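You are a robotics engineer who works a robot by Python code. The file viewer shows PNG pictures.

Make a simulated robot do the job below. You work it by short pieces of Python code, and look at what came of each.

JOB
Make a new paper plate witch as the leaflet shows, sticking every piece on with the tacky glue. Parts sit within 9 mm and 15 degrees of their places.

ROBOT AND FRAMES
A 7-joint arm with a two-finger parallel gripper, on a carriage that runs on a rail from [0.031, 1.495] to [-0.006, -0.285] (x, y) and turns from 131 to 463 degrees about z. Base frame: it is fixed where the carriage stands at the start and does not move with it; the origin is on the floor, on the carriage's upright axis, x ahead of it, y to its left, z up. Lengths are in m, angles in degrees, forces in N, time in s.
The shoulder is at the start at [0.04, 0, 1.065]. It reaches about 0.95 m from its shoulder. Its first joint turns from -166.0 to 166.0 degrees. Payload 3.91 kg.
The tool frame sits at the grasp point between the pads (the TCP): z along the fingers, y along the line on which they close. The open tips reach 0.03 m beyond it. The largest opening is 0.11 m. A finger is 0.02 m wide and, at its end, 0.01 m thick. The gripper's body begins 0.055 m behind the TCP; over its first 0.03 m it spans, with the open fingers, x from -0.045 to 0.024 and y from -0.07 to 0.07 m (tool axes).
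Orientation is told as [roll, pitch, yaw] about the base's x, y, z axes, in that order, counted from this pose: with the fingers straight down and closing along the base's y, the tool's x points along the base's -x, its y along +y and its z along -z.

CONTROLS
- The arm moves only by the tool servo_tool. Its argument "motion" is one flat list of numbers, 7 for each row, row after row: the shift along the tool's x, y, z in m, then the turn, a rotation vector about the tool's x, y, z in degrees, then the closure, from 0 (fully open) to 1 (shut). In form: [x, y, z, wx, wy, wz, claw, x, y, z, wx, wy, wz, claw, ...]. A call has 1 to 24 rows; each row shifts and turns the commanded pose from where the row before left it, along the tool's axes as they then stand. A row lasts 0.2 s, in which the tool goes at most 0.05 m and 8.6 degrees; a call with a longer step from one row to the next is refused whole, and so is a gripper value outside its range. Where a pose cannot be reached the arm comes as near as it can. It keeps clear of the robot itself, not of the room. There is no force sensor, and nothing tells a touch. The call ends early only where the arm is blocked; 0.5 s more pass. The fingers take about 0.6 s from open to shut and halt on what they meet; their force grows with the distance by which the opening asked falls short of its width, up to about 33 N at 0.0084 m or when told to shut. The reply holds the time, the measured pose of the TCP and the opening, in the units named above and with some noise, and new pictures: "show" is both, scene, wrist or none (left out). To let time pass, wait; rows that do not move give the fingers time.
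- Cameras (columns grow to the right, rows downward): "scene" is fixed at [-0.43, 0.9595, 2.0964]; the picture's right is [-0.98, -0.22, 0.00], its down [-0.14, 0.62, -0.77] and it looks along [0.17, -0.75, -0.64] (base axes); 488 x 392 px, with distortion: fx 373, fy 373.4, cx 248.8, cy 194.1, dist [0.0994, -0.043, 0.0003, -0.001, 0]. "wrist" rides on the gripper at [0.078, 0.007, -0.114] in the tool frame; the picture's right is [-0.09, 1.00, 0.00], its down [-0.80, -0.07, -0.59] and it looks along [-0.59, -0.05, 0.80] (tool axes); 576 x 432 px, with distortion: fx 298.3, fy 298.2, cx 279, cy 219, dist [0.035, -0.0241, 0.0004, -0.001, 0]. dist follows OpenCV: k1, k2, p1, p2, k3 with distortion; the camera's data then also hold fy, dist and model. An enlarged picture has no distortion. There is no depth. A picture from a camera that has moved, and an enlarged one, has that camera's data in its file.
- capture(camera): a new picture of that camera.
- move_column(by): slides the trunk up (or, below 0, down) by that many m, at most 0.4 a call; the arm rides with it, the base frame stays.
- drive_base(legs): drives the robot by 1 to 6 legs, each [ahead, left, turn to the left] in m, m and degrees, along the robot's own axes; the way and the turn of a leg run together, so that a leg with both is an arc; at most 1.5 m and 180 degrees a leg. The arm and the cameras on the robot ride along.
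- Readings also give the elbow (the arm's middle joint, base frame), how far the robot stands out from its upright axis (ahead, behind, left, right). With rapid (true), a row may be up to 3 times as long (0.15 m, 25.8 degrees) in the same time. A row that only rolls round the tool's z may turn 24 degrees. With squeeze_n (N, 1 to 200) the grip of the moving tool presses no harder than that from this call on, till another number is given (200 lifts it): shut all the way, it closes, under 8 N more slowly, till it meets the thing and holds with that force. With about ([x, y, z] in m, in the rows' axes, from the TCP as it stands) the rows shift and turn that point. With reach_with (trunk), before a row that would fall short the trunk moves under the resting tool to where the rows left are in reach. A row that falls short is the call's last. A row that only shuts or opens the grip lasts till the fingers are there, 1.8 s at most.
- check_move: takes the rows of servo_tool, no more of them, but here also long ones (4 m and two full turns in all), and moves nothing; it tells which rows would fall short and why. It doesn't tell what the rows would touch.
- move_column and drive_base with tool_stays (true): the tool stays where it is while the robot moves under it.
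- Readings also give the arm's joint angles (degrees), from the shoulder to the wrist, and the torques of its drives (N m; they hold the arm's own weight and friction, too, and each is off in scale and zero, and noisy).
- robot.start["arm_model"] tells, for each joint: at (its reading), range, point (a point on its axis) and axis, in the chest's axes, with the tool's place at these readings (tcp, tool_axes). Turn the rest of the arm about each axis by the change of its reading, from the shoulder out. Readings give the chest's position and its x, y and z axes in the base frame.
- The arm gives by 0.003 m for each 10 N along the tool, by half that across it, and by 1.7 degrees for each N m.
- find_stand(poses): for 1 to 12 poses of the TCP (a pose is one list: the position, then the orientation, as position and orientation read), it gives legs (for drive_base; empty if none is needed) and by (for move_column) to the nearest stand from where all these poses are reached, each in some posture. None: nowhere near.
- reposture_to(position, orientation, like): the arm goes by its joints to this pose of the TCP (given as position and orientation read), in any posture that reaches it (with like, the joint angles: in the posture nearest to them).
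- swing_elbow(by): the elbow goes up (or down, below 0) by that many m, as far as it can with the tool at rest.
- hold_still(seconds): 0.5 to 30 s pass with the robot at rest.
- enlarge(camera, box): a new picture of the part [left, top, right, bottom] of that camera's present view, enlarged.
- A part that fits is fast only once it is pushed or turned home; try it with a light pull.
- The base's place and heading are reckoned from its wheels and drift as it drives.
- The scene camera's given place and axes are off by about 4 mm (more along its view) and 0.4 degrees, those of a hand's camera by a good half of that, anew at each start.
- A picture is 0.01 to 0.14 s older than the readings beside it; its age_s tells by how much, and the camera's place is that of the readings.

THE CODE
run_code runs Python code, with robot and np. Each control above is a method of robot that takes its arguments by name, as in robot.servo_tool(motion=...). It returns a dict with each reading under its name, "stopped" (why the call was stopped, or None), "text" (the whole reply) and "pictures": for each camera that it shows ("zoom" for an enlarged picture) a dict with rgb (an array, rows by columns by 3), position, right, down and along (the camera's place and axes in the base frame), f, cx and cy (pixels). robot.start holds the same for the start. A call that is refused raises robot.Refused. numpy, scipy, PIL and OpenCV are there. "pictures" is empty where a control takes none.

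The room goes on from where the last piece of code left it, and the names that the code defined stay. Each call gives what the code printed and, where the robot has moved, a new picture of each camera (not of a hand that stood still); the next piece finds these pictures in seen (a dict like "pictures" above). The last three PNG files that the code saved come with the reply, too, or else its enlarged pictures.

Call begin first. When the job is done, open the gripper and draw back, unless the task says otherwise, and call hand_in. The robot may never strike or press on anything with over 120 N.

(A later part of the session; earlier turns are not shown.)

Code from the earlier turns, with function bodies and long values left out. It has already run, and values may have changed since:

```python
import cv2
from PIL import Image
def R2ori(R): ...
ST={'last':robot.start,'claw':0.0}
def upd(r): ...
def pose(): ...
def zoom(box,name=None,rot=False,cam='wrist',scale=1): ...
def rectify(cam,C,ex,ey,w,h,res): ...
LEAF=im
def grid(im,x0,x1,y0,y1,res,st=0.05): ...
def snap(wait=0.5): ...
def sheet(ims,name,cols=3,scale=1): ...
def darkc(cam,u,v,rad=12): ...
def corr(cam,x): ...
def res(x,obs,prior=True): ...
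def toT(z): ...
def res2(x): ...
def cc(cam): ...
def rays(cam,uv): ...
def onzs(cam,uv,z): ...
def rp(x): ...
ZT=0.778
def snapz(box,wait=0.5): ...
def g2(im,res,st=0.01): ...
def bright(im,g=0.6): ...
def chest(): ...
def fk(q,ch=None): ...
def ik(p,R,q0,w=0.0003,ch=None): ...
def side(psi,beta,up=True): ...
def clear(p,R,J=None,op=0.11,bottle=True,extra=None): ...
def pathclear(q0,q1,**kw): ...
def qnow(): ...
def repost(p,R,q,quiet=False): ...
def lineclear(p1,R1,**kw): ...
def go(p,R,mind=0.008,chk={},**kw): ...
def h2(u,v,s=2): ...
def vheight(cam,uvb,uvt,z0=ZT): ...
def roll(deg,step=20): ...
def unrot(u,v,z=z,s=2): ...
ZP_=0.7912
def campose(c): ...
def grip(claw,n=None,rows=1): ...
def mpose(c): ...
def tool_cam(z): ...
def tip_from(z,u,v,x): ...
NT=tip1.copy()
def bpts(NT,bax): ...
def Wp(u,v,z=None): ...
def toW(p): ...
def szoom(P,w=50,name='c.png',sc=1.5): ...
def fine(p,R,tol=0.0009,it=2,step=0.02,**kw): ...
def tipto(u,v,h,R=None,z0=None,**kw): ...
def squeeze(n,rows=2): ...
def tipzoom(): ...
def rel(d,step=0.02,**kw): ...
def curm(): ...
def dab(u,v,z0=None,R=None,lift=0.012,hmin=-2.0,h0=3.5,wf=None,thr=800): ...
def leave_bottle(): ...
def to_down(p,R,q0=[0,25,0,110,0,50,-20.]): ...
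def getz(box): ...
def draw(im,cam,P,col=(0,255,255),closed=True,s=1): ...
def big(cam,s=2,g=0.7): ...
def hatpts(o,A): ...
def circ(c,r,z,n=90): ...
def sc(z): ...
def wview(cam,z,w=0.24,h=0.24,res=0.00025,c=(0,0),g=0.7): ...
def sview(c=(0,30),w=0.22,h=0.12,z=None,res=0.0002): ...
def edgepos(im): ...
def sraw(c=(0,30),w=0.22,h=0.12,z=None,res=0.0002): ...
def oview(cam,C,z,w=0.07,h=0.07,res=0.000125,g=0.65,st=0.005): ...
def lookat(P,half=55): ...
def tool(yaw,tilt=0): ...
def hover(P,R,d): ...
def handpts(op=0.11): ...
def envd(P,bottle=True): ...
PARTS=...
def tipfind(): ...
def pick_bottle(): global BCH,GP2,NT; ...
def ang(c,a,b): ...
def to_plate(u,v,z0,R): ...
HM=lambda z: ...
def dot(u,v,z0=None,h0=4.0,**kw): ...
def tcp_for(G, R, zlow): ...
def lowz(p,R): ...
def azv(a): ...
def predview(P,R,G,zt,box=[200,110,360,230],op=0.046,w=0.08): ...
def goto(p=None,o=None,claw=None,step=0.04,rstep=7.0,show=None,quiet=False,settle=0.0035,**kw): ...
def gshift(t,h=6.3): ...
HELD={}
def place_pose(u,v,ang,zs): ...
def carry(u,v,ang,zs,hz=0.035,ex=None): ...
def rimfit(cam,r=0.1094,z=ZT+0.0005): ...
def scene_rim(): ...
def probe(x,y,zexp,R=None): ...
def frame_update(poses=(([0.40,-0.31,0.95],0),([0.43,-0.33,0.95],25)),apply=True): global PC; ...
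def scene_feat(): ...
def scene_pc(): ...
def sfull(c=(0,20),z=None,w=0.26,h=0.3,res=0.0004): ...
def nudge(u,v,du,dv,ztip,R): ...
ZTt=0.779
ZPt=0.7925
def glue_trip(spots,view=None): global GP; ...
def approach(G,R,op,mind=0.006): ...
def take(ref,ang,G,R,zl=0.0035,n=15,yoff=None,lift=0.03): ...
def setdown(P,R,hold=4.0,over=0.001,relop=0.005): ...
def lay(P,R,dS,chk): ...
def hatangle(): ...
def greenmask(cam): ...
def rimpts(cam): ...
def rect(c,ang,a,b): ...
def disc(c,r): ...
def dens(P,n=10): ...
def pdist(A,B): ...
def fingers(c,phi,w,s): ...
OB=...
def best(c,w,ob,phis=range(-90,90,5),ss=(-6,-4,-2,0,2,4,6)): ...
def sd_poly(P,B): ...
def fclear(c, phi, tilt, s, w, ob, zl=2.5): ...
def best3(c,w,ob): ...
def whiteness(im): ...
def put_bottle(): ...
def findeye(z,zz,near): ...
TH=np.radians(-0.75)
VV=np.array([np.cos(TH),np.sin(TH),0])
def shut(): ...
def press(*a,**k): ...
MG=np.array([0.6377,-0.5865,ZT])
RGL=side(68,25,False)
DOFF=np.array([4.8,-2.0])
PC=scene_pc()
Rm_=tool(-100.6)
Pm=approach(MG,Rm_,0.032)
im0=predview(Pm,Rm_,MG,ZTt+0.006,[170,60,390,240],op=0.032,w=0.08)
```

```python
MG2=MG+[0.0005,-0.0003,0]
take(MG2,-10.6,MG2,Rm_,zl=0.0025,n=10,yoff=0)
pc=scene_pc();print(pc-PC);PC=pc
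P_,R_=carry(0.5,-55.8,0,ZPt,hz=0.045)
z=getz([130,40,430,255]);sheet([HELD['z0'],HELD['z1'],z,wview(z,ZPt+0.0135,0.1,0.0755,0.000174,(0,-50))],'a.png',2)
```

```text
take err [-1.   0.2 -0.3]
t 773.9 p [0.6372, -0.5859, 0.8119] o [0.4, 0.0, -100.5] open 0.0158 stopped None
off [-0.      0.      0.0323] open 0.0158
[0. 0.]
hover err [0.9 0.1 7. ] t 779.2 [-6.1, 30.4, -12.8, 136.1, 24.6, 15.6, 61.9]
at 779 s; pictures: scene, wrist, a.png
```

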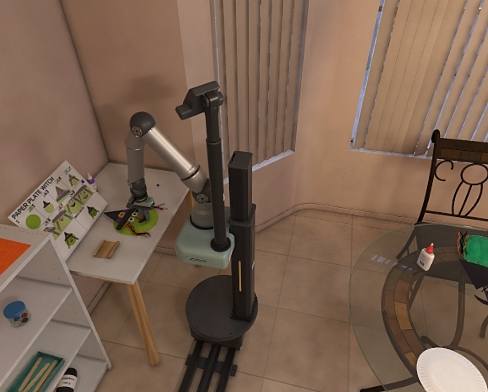

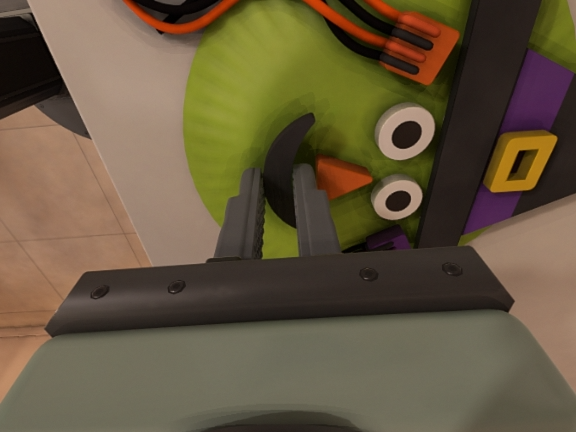

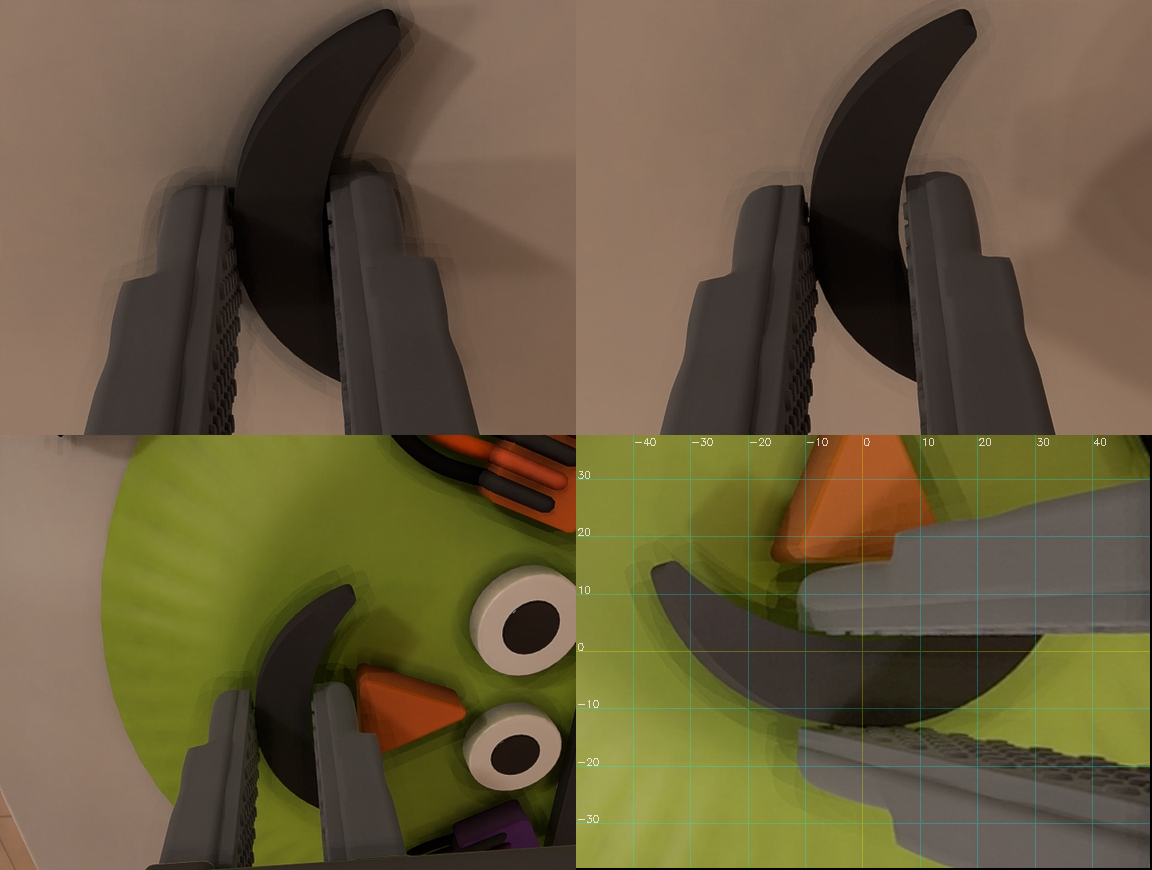

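```python
c=cc(snap());f,n=rimfit(c,z=ZT+0.001);print(f,n,(f[:2]-PC)*1000)
Pm2=P_-0.002*VV
p,Rr=fine(Pm2+[0,0,0.007],R_,it=1);print((p-Pm2)*1000)
setdown(Pm2,R_,over=0.0006,relop=0.004)
pc=scene_pc();print('shift',(pc-PC)*1000)
rel([0,0,0.012]);shut()
press(0.5,-58,ZPt+0.0065,R_,hold=3)
rel([0,0,0.035])
go([0.40,-0.295,0.92],tool(0),claw=0.0,quiet=True,rstep=8);pc=scene_pc();print('shift',(pc-PC)*1000);PC=pc
c,z=snapz([120,0,440,240]);print(rimfit(c,z=ZT+0.001),PC)
A_=wview(z,ZPt+0.007,0.16,0.13,0.00018,(0,-20))
WA=PARTS['wa'][0]
go([0.44,-0.52,0.92],tool(0),quiet=True);go(tcp_for(WA,tool(0),ZTt+0.04),tool(0),claw=0.3,quiet=True)
zw=lookat(WA+[0,0,0.007],55)
sheet([A_,oview(zw,WA,ZTt+0.008,0.06,0.06)],'a.png',2)
```

```text
[ 0.4311 -0.2944  0.1093] 112 [-1.4335 -0.6997]
[ 0.2776 -0.1942  7.7858]
set err [ 0.7 -0.8 -1.4] t 785.5
t 786.1 p [0.3751, -0.2942, 0.8233] o [0.3, 0.1, -90.7] open 0.0197 stopped None
shift [ 0.1318 -0.2838]
t 788.8 p [0.3745, -0.2937, 0.8594] o [0.3, 0.1, -90.7] open 0.0001 stopped None
press (0.5, -58) tip z 0.8 expected 0.799 behind 2.5 dtq [2.75 1.16] t 794.6
shift [-0.7651  0.0024]
(array([ 0.4306, -0.2942,  0.1087]), 193) [ 0.4318 -0.2937]
at 803 s; pictures: scene, wrist, b.png, a.png
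```

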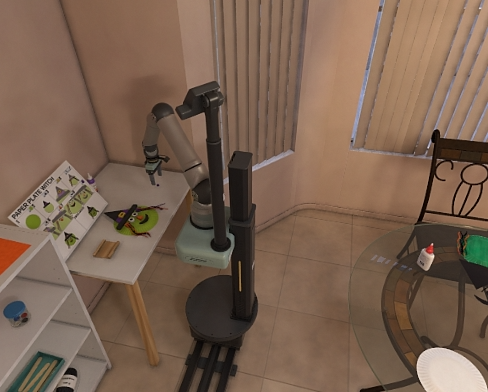

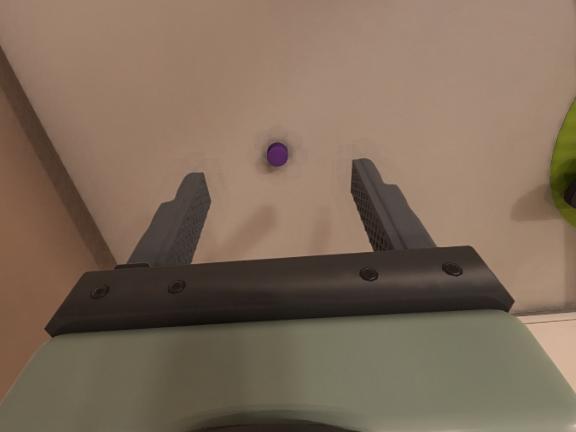

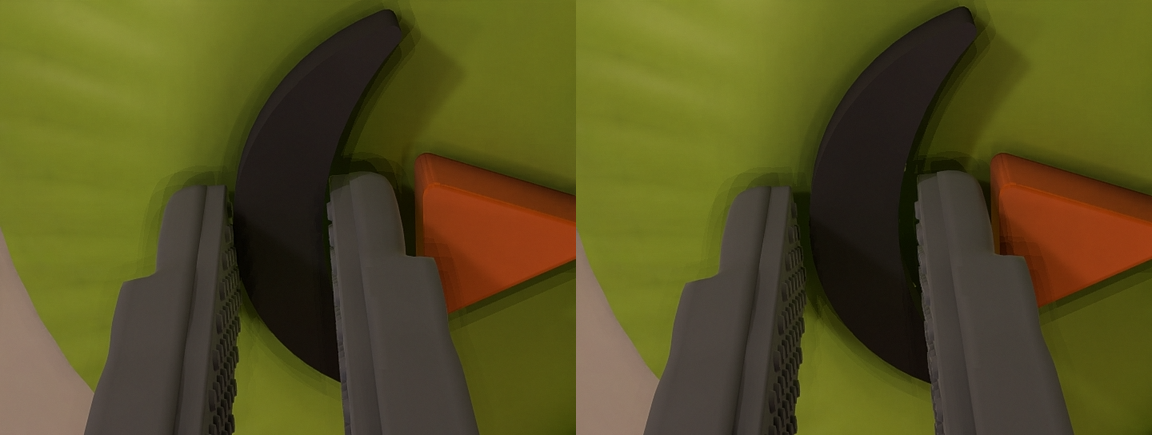

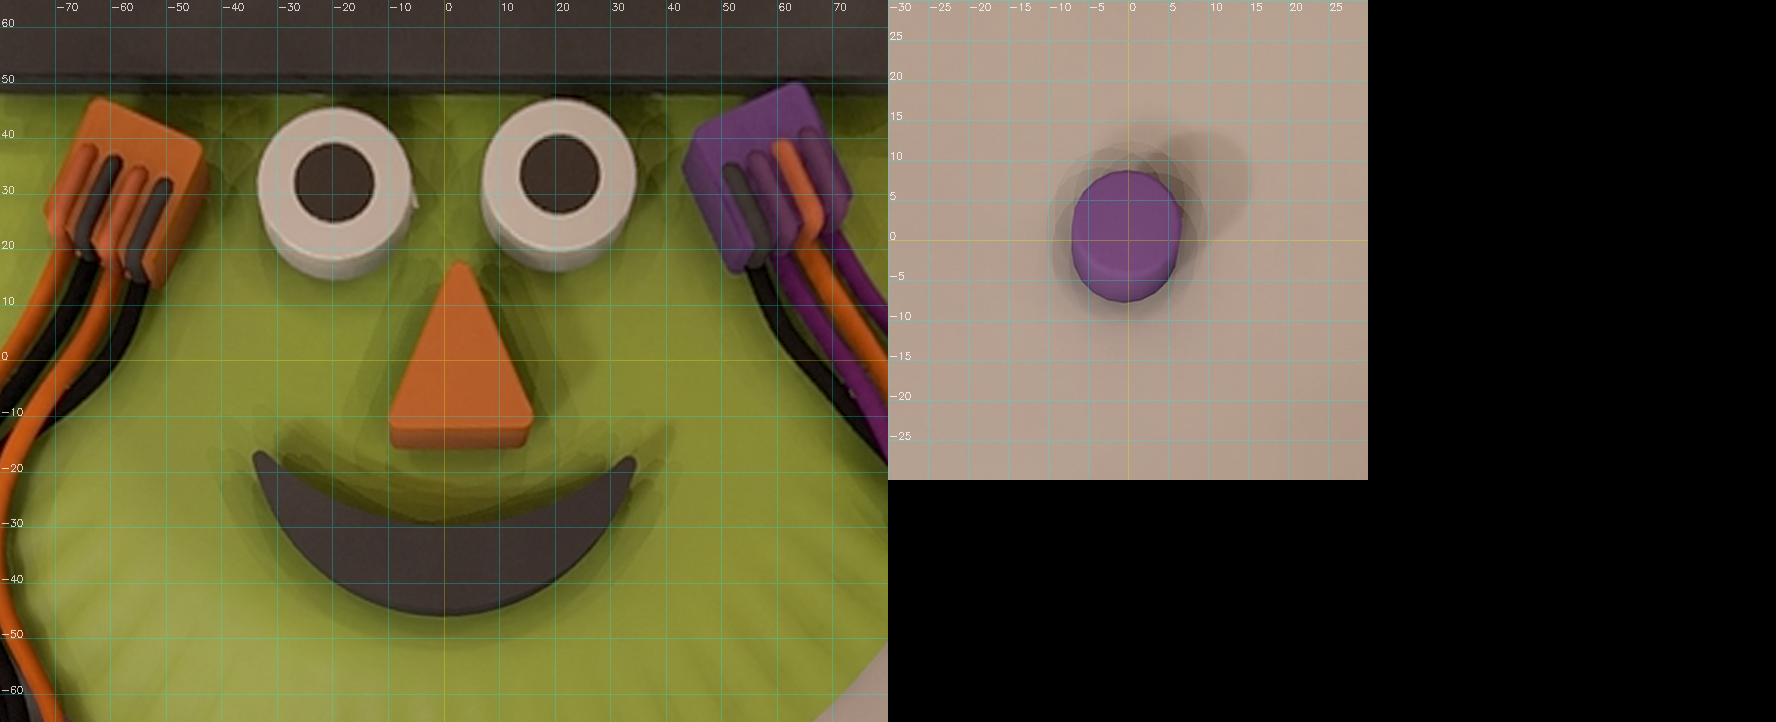

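```python
OBW=dict(nose=(np.array([[-10.5,-31.5],[15.5,-31.5],[2.2,0]]),12),eye=(disc((20.4,14),13.6),8),hp=(OB['hp'],11),
  mouth=(np.array([[10,-48],[15,-62],[29,-49],[34.5,-35]]),7.5),strand=(np.array([[53,-4],[56,-15],[76,-37],[80,-25]]),8))
o=sorted([(min(fclear((28,-18),phi,0,s_,17.5,OBW,3).values()),phi,s_) for phi in range(-90,90,5) for s_ in(-5,-3,0,3,5)],reverse=True)[:8];print(o)
WAc=WA+[0.002,0.0001,0]
go([0.45,-0.36,0.98],tool(0),quiet=True)
RGL=side(55,25,False);DOFF=np.array([5.0,-3.2])
PC=scene_pc()
glue_trip([(28,-18)])
```

```text
[(-0.1, -80, 5), (-0.1, -80, 3), (-0.1, -80, -3), (-0.1, -80, -5), (-0.2, -70, 0), (-0.2, -75, 0), (-0.3, -75, 5), (-0.3, -75, 3)]
grasp err [-0.7041 -0.8482 -0.4925]
t 815.3 p [0.7477, -0.4606, 0.8349] o [-0.2, 78.0, -165.1] open 0.0377 stopped None
tip px 178 77 0.97 [ 0.0722  0.     -0.004 ] 0.0377
t 821.6 p [0.4369, -0.2887, 0.9545] o [0.8, -65.2, 54.2] open 0.0377 stopped None
[14.0, 30.5, -19.2, 135.8, -90.4, -74.3, 16.7]
tip [ 22.5514 -15.5957   3.5758]
(np.float64(23.0), np.float64(-14.8)) [(np.float64(3.6), np.float64(3.6), 0), (np.float64(2.6), np.float64(1.9), 8119)] t 825.5
at 827 s; pictures: scene, wrist, b.png
```

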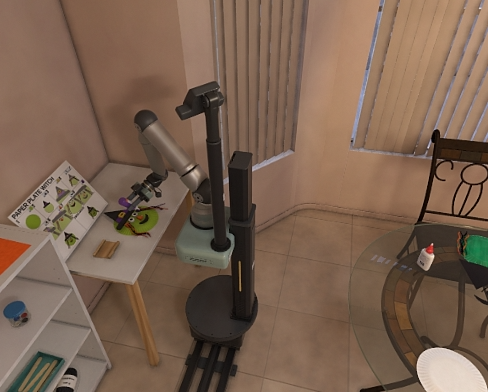

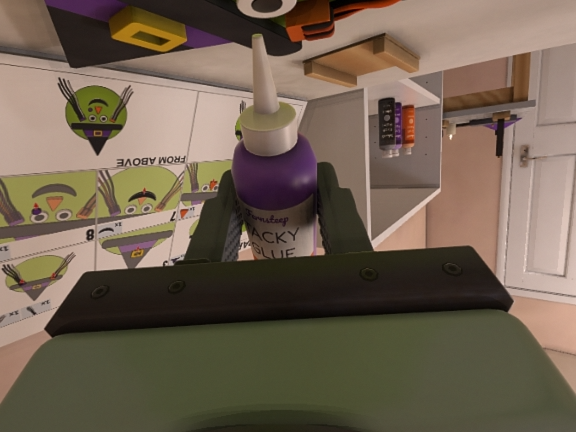

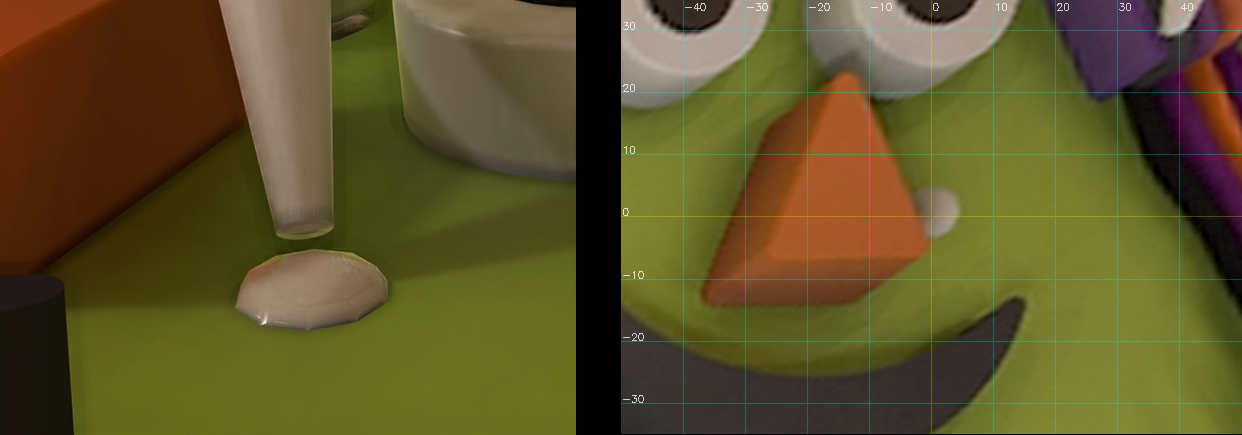

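```python
def fclear(c,phi,tilt,s,w,ob,zl=2.5):
    e1=np.array([np.cos(np.radians(phi)),np.sin(np.radians(phi)),0]);e2=np.array([-e1[1],e1[0],0]);t=np.radians(tilt);ez=np.array([0,0,1.])
    a=np.cos(t)*e2+np.sin(t)*ez;b=-np.sin(t)*e2+np.cos(t)*ez;o=np.r_[c,zl+10*abs(np.sin(t))]+s*e2
    g=np.array([[i,j,k] for i in np.linspace(-10,10,21) for j in(0,2.5,5,7.5,10) for k in(0,2,4,6,8,10,13,16)])
    P=np.vstack([o+g[:,:1]*a+sg*(w/2+g[:,1:2])*e1+g[:,2:]*b for sg in(-1,1)]);out={}
    for n,(B,h) in ob.items():
        d=sd_poly(P[:,:2],B);dz=P[:,2]-h;out[n]=round(float(np.where((d>0)&(dz>0),np.hypot(d,dz),np.maximum(d,dz)).min()),1)
    return out
for cw in[(28,-18),(29.5,-17.5)]:
    print(cw)
    for tilt in(0,-20,-30,-40,20,30,40):
        sl=[-6,-3,0,3,6] if tilt==0 else [np.sign(tilt)*(10*np.cos(np.radians(tilt))-k) for k in(1.2,2.5)]
        oo=max([(min(fclear(cw,phi,tilt,s_,17.5,OBW,2.5).values()),phi,round(float(s_),1)) for phi in range(-90,90,5) for s_ in sl]);print(tilt,oo,fclear(cw,oo[1],tilt,oo[2],17.5,OBW,2.5))
```

```text
(28, -18)
0 (-0.3, -75, 6.0) {'nose': 11.6, 'eye': 0.6, 'hp': 11.5, 'mouth': -0.3, 'strand': 11.9}
-20 (-0.2, 60, -6.9) {'nose': -0.1, 'eye': 4.9, 'hp': 8.9, 'mouth': -0.2, 'strand': 3.3}
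-30 (0.5, 65, -7.5) {'nose': 0.6, 'eye': 3.5, 'hp': 7.7, 'mouth': 0.5, 'strand': 5.6}
-40 (0.6, -45, -5.2) {'nose': 1.0, 'eye': 0.6, 'hp': 18.1, 'mouth': 2.6, 'strand': 11.3}
20 (-0.1, -20, 8.2) {'nose': -0.1, 'eye': 0.1, 'hp': 7.3, 'mouth': 10.2, 'strand': 2.7}
30 (0.7, -40, 6.2) {'nose': 1.6, 'eye': 0.6, 'hp': 14.8, 'mouth': 3.1, 'strand': 7.1}
40 (1.0, -45, 6.5) {'nose': 1.0, 'eye': 1.1, 'hp': 16.9, 'mouth': 1.6, 'strand': 10.6}
(29.5, -17.5)
0 (-0.1, -5, 6.0) {'nose': -0.1, 'eye': 1.0, 'hp': 4.7, 'mouth': 13.2, 'strand': 3.5}
-20 (-0.2, 50, -8.2) {'nose': -0.1, 'eye': 9.8, 'hp': 9.5, 'mouth': -0.2, 'strand': 1.6}
-30 (0.5, 70, -6.2) {'nose': 1.2, 'eye': 2.0, 'hp': 5.8, 'mouth': 0.5, 'strand': 5.6}
-40 (0.8, -35, -5.2) {'nose': 0.7, 'eye': 1.2, 'hp': 15.2, 'mouth': 5.1, 'strand': 8.0}
20 (0.3, -15, 8.2) {'nose': 0.7, 'eye': 0.3, 'hp': 4.7, 'mouth': 11.9, 'strand': 1.8}
30 (1.2, -25, 7.5) {'nose': 1.2, 'eye': 1.6, 'hp': 9.3, 'mouth': 8.5, 'strand': 4.4}
40 (1.4, -40, 6.5) {'nose': 1.4, 'eye': 1.3, 'hp': 14.8, 'mouth': 3.9, 'strand': 8.7}
at 827 s; pictures: none, as the robot has not moved
```

```python
for cw in[(29,-17.5),(30.3,-17.3)]:
  for zl in(3.5,4.2):
    res_=[]
    for tilt in(0,-25,-35,-45,25,35,45):
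        sl=[-6,-3,0,3,6] if tilt==0 else [np.sign(tilt)*(10*np.cos(np.radians(tilt))-k) for k in(1.0,)]
        oo=max([(min(fclear(cw,phi,tilt,s_,16.9,OBW,zl).values()),phi,round(float(s_),1)) for phi in range(-90,90,5) for s_ in sl]);res_.append((tilt,oo))
    print(cw,zl,res_)
```

```text
(29, -17.5) 3.5 [(0, (0.1, -75, 6.0)), (-25, (0.5, 65, -8.1)), (-35, (1.3, 70, -7.2)), (-45, (1.6, -40, -6.1)), (25, (1.3, -25, 8.1)), (35, (2.0, -35, 7.2)), (45, (1.6, -45, 6.1))]
(29, -17.5) 4.2 [(0, (0.1, -75, 6.0)), (-25, (1.0, 65, -8.1)), (-35, (1.5, 75, -7.2)), (-45, (2.1, -40, -6.1)), (25, (1.9, -25, 8.1)), (35, (2.4, -35, 7.2)), (45, (2.0, -45, 6.1))]
(30.3, -17.3) 3.5 [(0, (0.8, -5, 6.0)), (-25, (0.9, 55, -8.1)), (-35, (1.3, 70, -7.2)), (-45, (2.1, -35, -6.1)), (25, (1.7, -20, 8.1)), (35, (2.5, -30, 7.2)), (45, (1.8, -40, 6.1))]
(30.3, -17.3) 4.2 [(0, (0.8, -5, 6.0)), (-25, (1.3, 60, -8.1)), (-35, (1.7, 70, -7.2)), (-45, (2.6, -35, -6.1)), (25, (2.3, -20, 8.1)), (35, (2.7, -30, 7.2)), (45, (2.2, -40, 6.1))]
at 827 s; pictures: none, as the robot has not moved
```

```python
print(fclear((29.8,-17.4),-38,-42,-6.9,16.9,OBW,3.3))
put_bottle();leave_bottle()
yw=15;Rw=tool(yw,-42);Gw=WAc-0.0069*azv(yw)
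to_down([0.46,-0.50,0.92],tool(yw,-25),[22,45,0,85,-10,72,-35.])
go(tcp_for(Gw,Rw,ZTt+0.07),Rw,quiet=True,step=0.03,claw=1-0.03/0.11,chk=dict(op=0.07))
Pw=approach(Gw,Rw,0.030);print(ST['last']['joint angles'],ST['last']['t'])
Image.fromarray(predview(Pw,Rw,WAc,ZTt+0.0075,[200,130,360,250],op=0.030,w=0.06)).save('a.png')
```

```text
{'nose': 1.3, 'eye': 2.3, 'hp': 17.0, 'mouth': 4.7, 'strand': 9.9}
t 830.2 p [0.4373, -0.288, 0.9513] o [0.1, 65.2, -124.7] open 0.0377 stopped None
[13.7, 31.3, -19.4, 135.7, -90.0, -74.6, -164.4]
put [-0.6  0.5 -0.2]
t 835.1 p [0.7485, -0.461, 0.8323] o [-0.1, 78.3, -165.1] open 0.0677 stopped None
tip px after release 178 43 0.97
t 840.5 p [0.4588, -0.5002, 0.9202] o [-0.2, 25.0, 14.6] open 0.0677 stopped None
[20.2, 39.8, -4.0, 95.1, -14.1, 65.6, -30.5]
{'table': 0.004, 'wallY': 0.093, 'wallX': 0.196, 'leaf': 0.113, 'shelf': 0.573, 'bottle': 0.149}
[22.1, 60.6, -8.9, 77.1, -20.3, 75.7, -32.7] 844.4
at 844 s; pictures: scene, wrist, a.png
```

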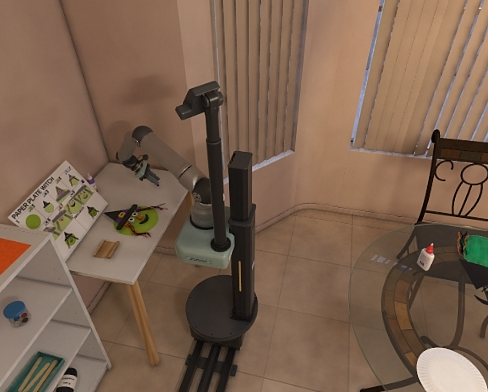

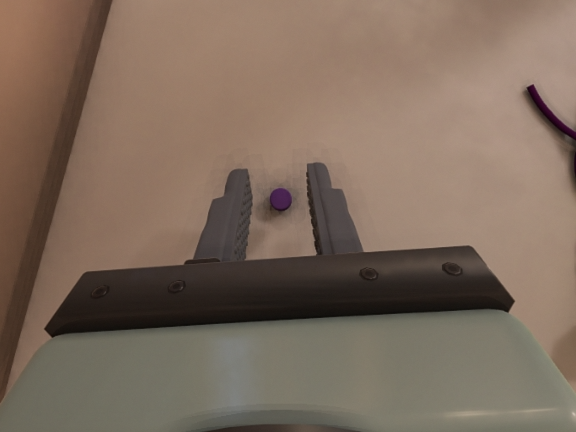

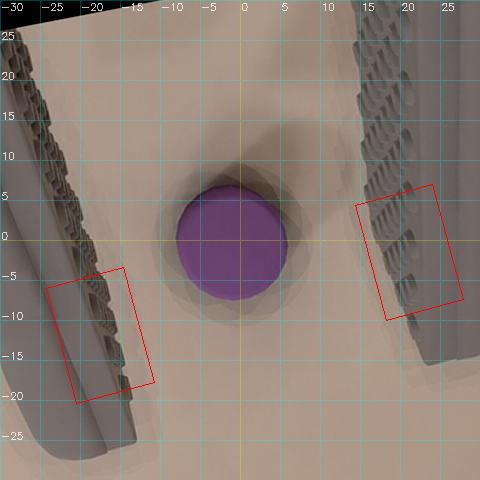

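```python
W2_=WAc+[-0.0009,0.0008,0]
take(W2_,0,W2_-0.0069*azv(yw),Rw,zl=0.003,n=8,yoff=0)
print('low corner',lowz(*curm())-0.03-ZTt)
sheet([HELD['z0'],HELD['z1']],'b.png',2)
assert 0.011<ST['last']['opening']<0.015
pc=scene_pc();print(pc-PC);PC=pc
P_,R_=place_pose(29.8,-17.4,-36-yw,ZPt);print(R2ori(R_))
p,R=pose();goto([p[0],p[1],P_[2]+0.045],None,quiet=True,step=0.02)
go(P_+[0,0,0.045],R_,chk=dict(op=0.014),quiet=True,step=0.03)
p,Rm=fine(P_+[0,0,0.014],R_,it=1,step=0.012);print((p-P_)*1000,ST['last']['joint angles'])
upd(robot.hold_still(seconds=0.5))
zq=getz([180,105,380,255]);cq=cc(snap())
def withfingers(z,zz,cen,P,R,w=0.08,op=0.0169):
    res=0.000125;im=wview(z,zz,w,w,res,cen)
    for sy in(-1,1):
        for hh,col in((0.0075,(255,0,0)),(0.012,(255,160,0))):
            Q=[]
            for yy in(op/2,op/2+0.01):
                c0=P+R@[-0.01,sy*yy,0.03]
                Q.append([c0+R[:,0]*(ZPt+hh-c0[2])/R[2,0],c0-R[:,2]*(ZPt+hh-c0[2])/(-R[2,2])])
            Q=np.array([Q[0][0],Q[0][1],Q[1][1],Q[1][0]]);uv=np.array([toW(q)[:2]-cen for q in Q])*[1,-1]*1e-3/res+w/res/2
            cv2.polylines(im,[uv.round().astype(np.int32)],True,col,1)
    return im
sheet([withfingers(zq,ZPt+0.0075,(29.8,-17.4),P_,R_),wview(zq,ZPt+0.0215,0.08,0.08,0.000125,(29.8,-17.4))],'a.png',2);print(rimfit(cq,z=ZT+0.001),PC)
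```

```text
take err [-0.3  0.1  0.3]
t 847.3 p [0.4504, -0.5821, 0.8116] o [0.3, 41.8, 15.2] open 0.0131 stopped None
off [-0.012   0.      0.0327] open 0.0131
low corner 0.0022526719688091834
[ 0. -0.]
[ -0.    42.   -36.75]
[ 0.9568  0.4563 13.71  ] [13.4, 49.3, -4.5, 101.1, 16.8, 71.3, 7.4]
(array([ 0.4308, -0.2946,  0.1091]), 201) [ 0.4317 -0.2936]
at 854 s; pictures: scene, wrist, b.png, a.png
```

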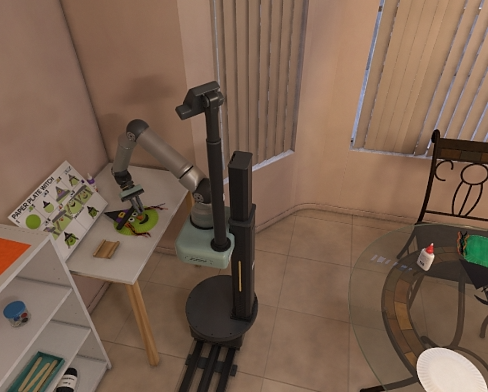

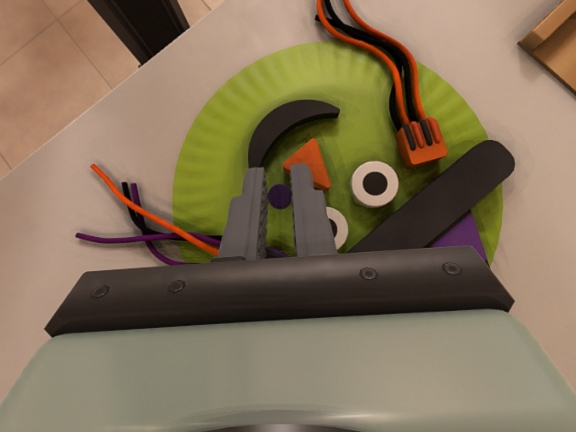

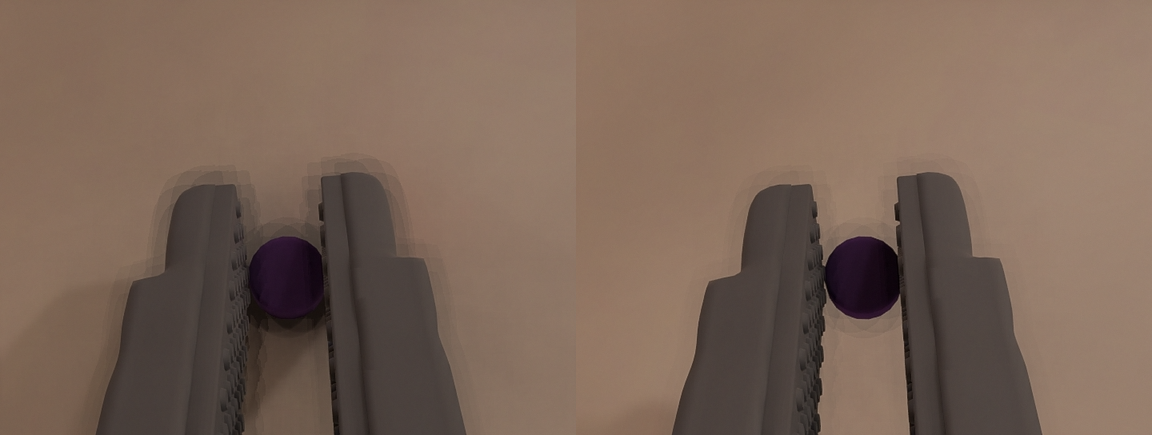

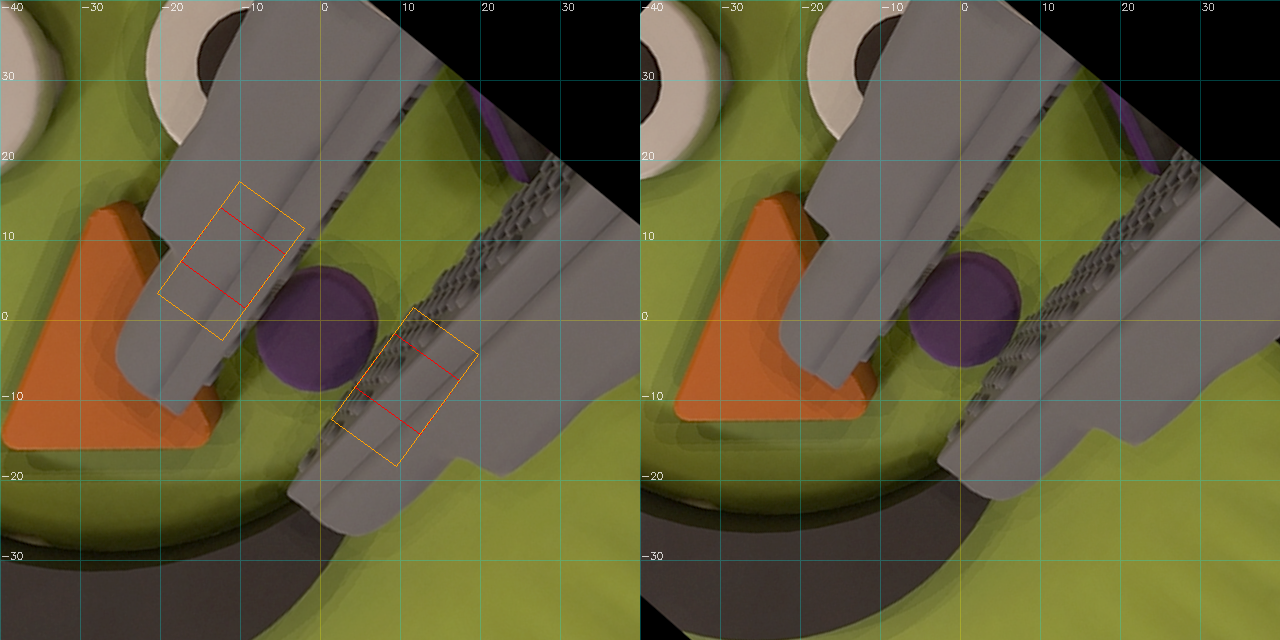

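```python
P_,R_=place_pose(30.8,-18.2,-48-yw,ZPt)
p,Rm=fine(P_+[0,0,0.013],R_,it=1,step=0.012);print((p-P_)*1000)
p,Rm=fine(P_+[0,0,0.008],R_,it=1,step=0.006,tol=0.0007);print((p-P_)*1000)
setdown(P_,R_,over=0.0005,relop=0.0035)
pc=scene_pc();print('shift',(pc-PC)*1000)
upd(robot.hold_still(seconds=0.5));zq=getz([180,105,380,255])
Image.fromarray(wview(zq,ZPt+0.0075,0.08,0.08,0.000125,(28,-18))).save('a.png')
```

```text
[-0.5453  0.3949 12.4583]
[1.4799 1.1602 7.2092]
set err [ 0.6 -0.4 -0.7] t 862.2
t 862.8 p [0.4221, -0.3351, 0.8251] o [-0.1, 42.0, -48.8] open 0.0168 stopped None
shift [ 0.0698 -0.0489]
at 864 s; pictures: scene, wrist, b.png, a.png
```

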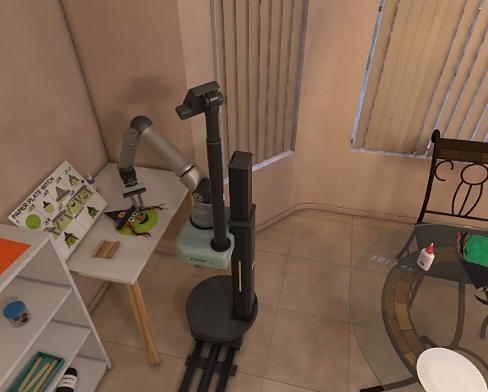

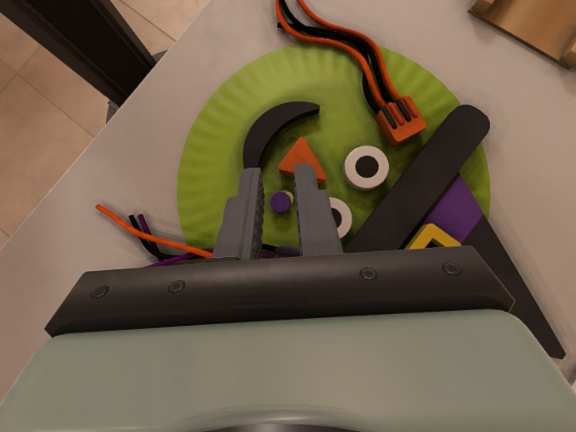

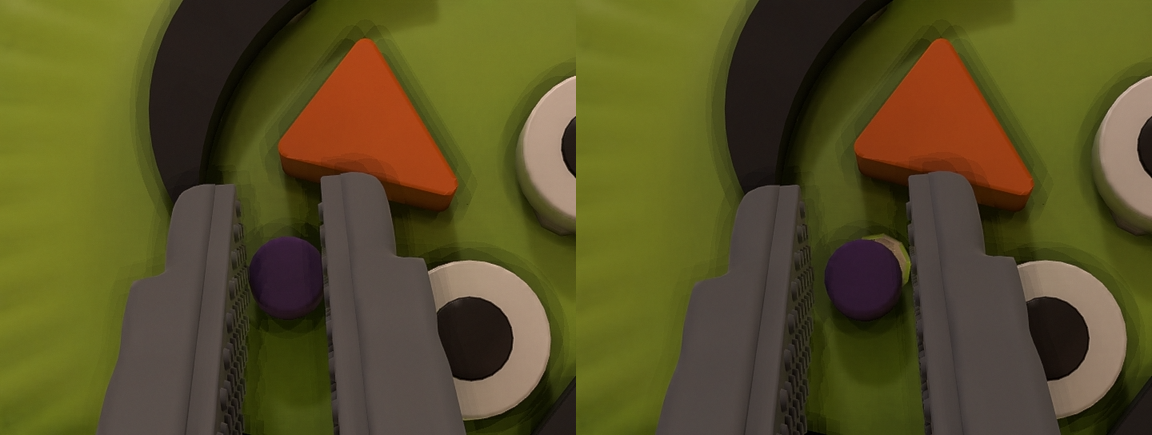

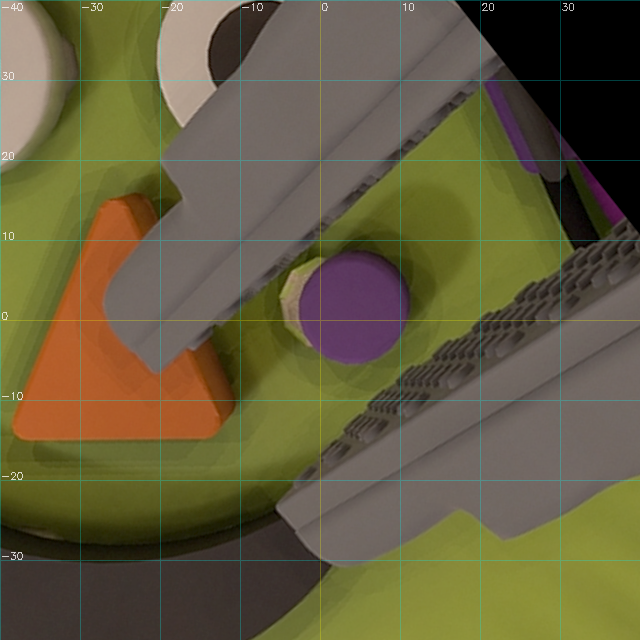

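```python
rel([0,0,0.02]);shut()
go(Wp(33,-17,ZPt+0.07),tool(-10),quiet=True,chk=dict(op=0.0))
press(33,-17,ZPt+0.0075,tool(-1),hold=3)
rel([0,0,0.035])
go([0.40,-0.295,0.93],tool(0),quiet=True);pc=scene_pc();print('shift',(pc-PC)*1000);PC=pc
grip(0.0);upd(robot.hold_still(seconds=30))
c,z=snapz([120,0,440,240]);print(rimfit(c,z=ZT+0.001),PC)
Image.fromarray(wview(z,ZPt+0.008,0.2,0.18,0.0002,(0,0))).save('a.png');ZBEF=z
```

```text
t 865.9 p [0.4226, -0.3359, 0.8711] o [0.0, 42.0, -48.7] open 0.0001 stopped None
press (33, -17) tip z 0.7994 expected 0.8 behind 2.7 dtq [1.37 0.48] t 875.4
shift [0.0009 0.0368]
t 879.6 p [0.4002, -0.2935, 0.9291] o [0.2, -0.1, -0.2] open 0.1101 stopped None
(array([ 0.4313, -0.2943,  0.1089]), 185) [ 0.4317 -0.2936]
at 910 s; pictures: scene, wrist, a.png
```

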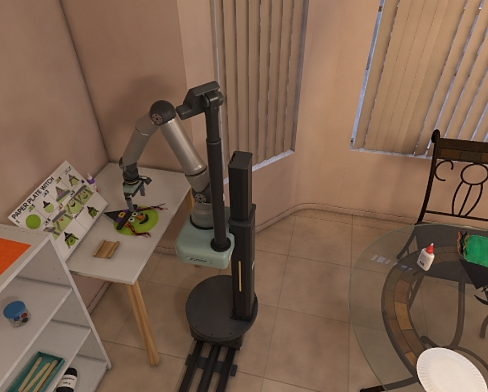

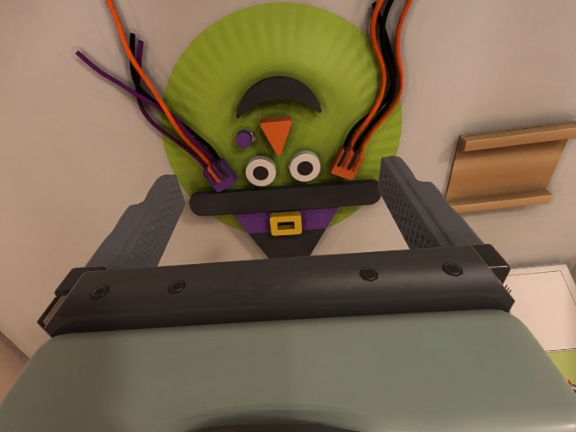

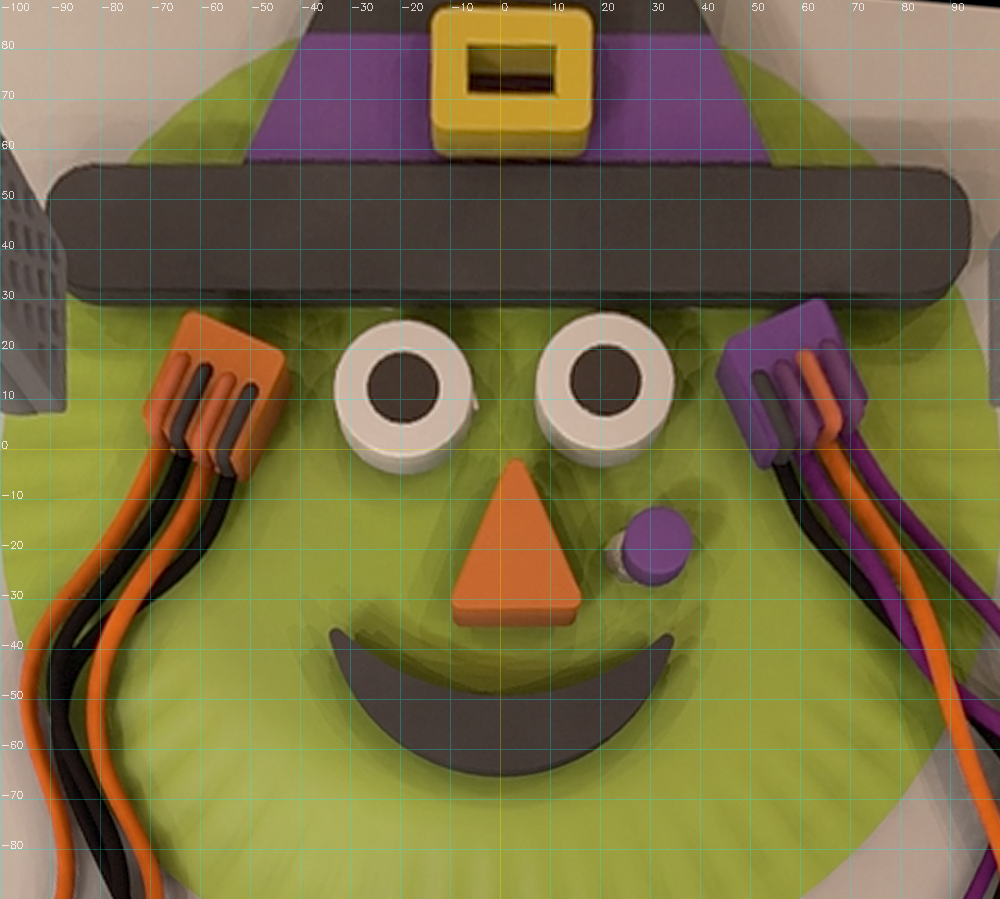

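```python
shut()
nudge(-18.5,-17.5,0.92*6,-0.38*6,ZPt+0.004,tool(-23.2))
PC=scene_pc()
nudge(-81.3,17.6,0.914*6.5,-0.407*6.5,ZPt+0.004,tool(-24.7))
go([0.40,-0.30,0.93],tool(0),quiet=True);PC=scene_pc();grip(0.0)
c,z=snapz([120,0,440,240]);print(rimfit(c,z=ZT+0.001),PC)
Image.fromarray(wview(z,ZPt+0.008,0.2,0.18,0.0002,(0,0))).save('a.png')
```

```text
t 913.9 p [0.4002, -0.2935, 0.929] o [0.2, -0.1, -0.2] open 0.0 stopped None
plate moved (u,v) mm 4.0 -1.9
plate moved (u,v) mm 4.5 -1.1
t 928.7 p [0.3994, -0.2981, 0.9313] o [0.1, 0.1, -0.3] open 0.1098 stopped None
(array([ 0.4287, -0.3025,  0.109 ]), 165) [ 0.4287 -0.3022]
at 929 s; pictures: scene, wrist, a.png
```

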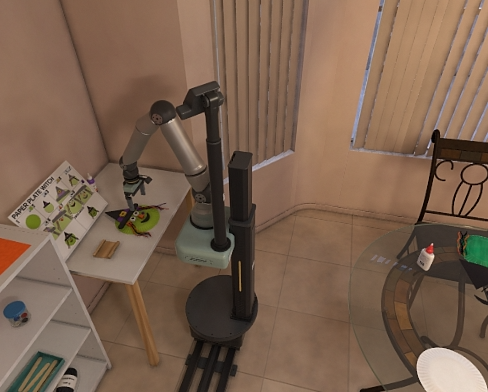

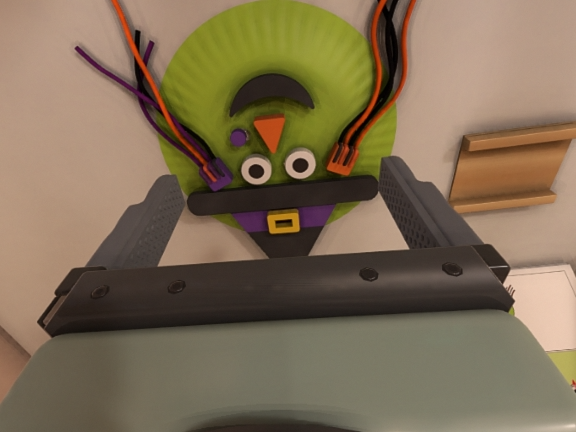

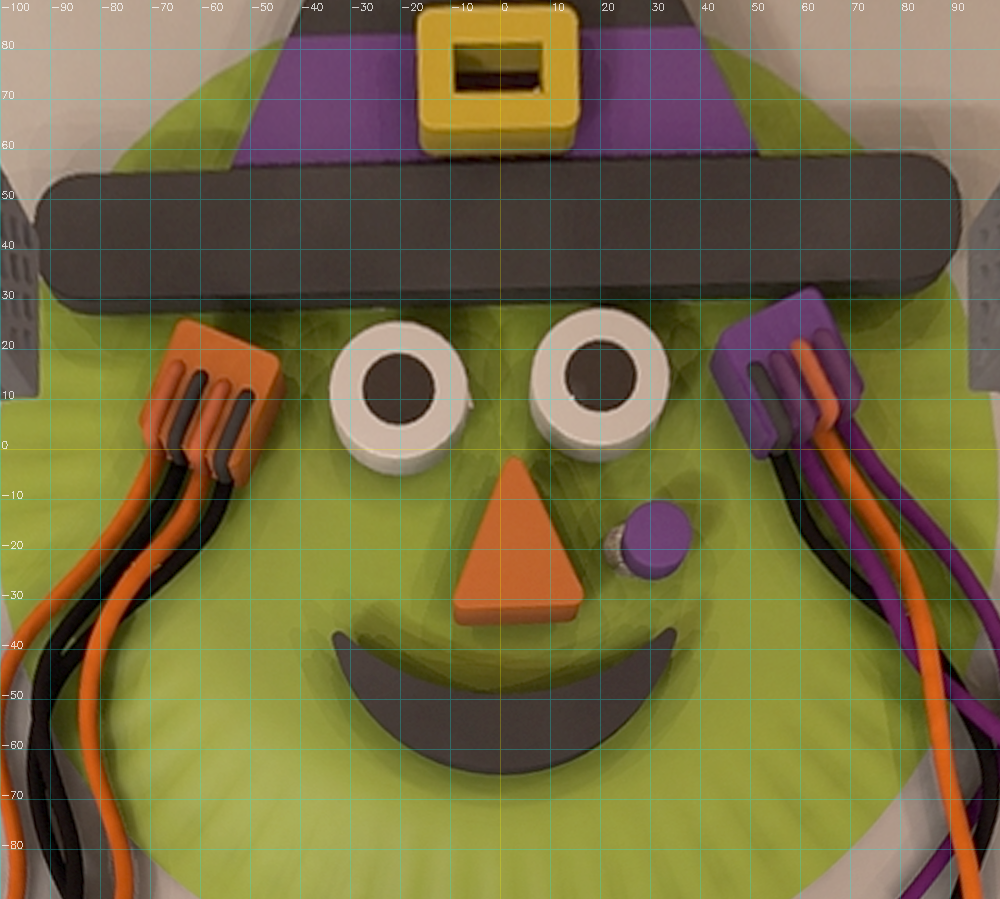

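```python
TH=TH+np.radians(1.4);VV=np.array([np.cos(TH),np.sin(TH),0]);UU=np.array([np.sin(TH),-np.cos(TH),0])
go([0.385,-0.305,1.06],tool(0),claw=0.0,quiet=True)
for i in range(3): upd(robot.hold_still(seconds=30))
c,z=snapz([130,0,430,250])
s_=0.11/286;res=0.0004
A_=bright(rectify(z,Wp(0,20,ZPt+0.003),UU,VV,0.32,0.34,res),0.75)
Mx=np.array([[s_/res,0,400-502*s_/res],[0,s_/res,425+0.02/res-589*s_/res]]);L=cv2.warpAffine(LEAF,Mx,(A_.shape[1],A_.shape[0]))
ed=cv2.Canny(cv2.GaussianBlur(L,(0,0),1.2),40,90)>0;O=A_.copy();O[ed]=(0,255,255)
sheet([A_,O],'a.png',2)
go([0.36,-0.40,1.10],tool(0,15),quiet=True)
zb=getz([100,60,420,260]);im=big(zb);draw(im,zb,circ([0.7589,-0.4592],0.019,ZT+0.002),s=2);Image.fromarray(im[::-1,::-1]).save('b.png')
zoom([70,150,200,275],'c.png',False,'scene',2);print(ST['last']['opening'],ST['last']['position'])
```

```text
0.1098 [0.3593, -0.4026, 1.0979]
at 1023 s; pictures: scene, wrist, a.png, b.png, c.png
```

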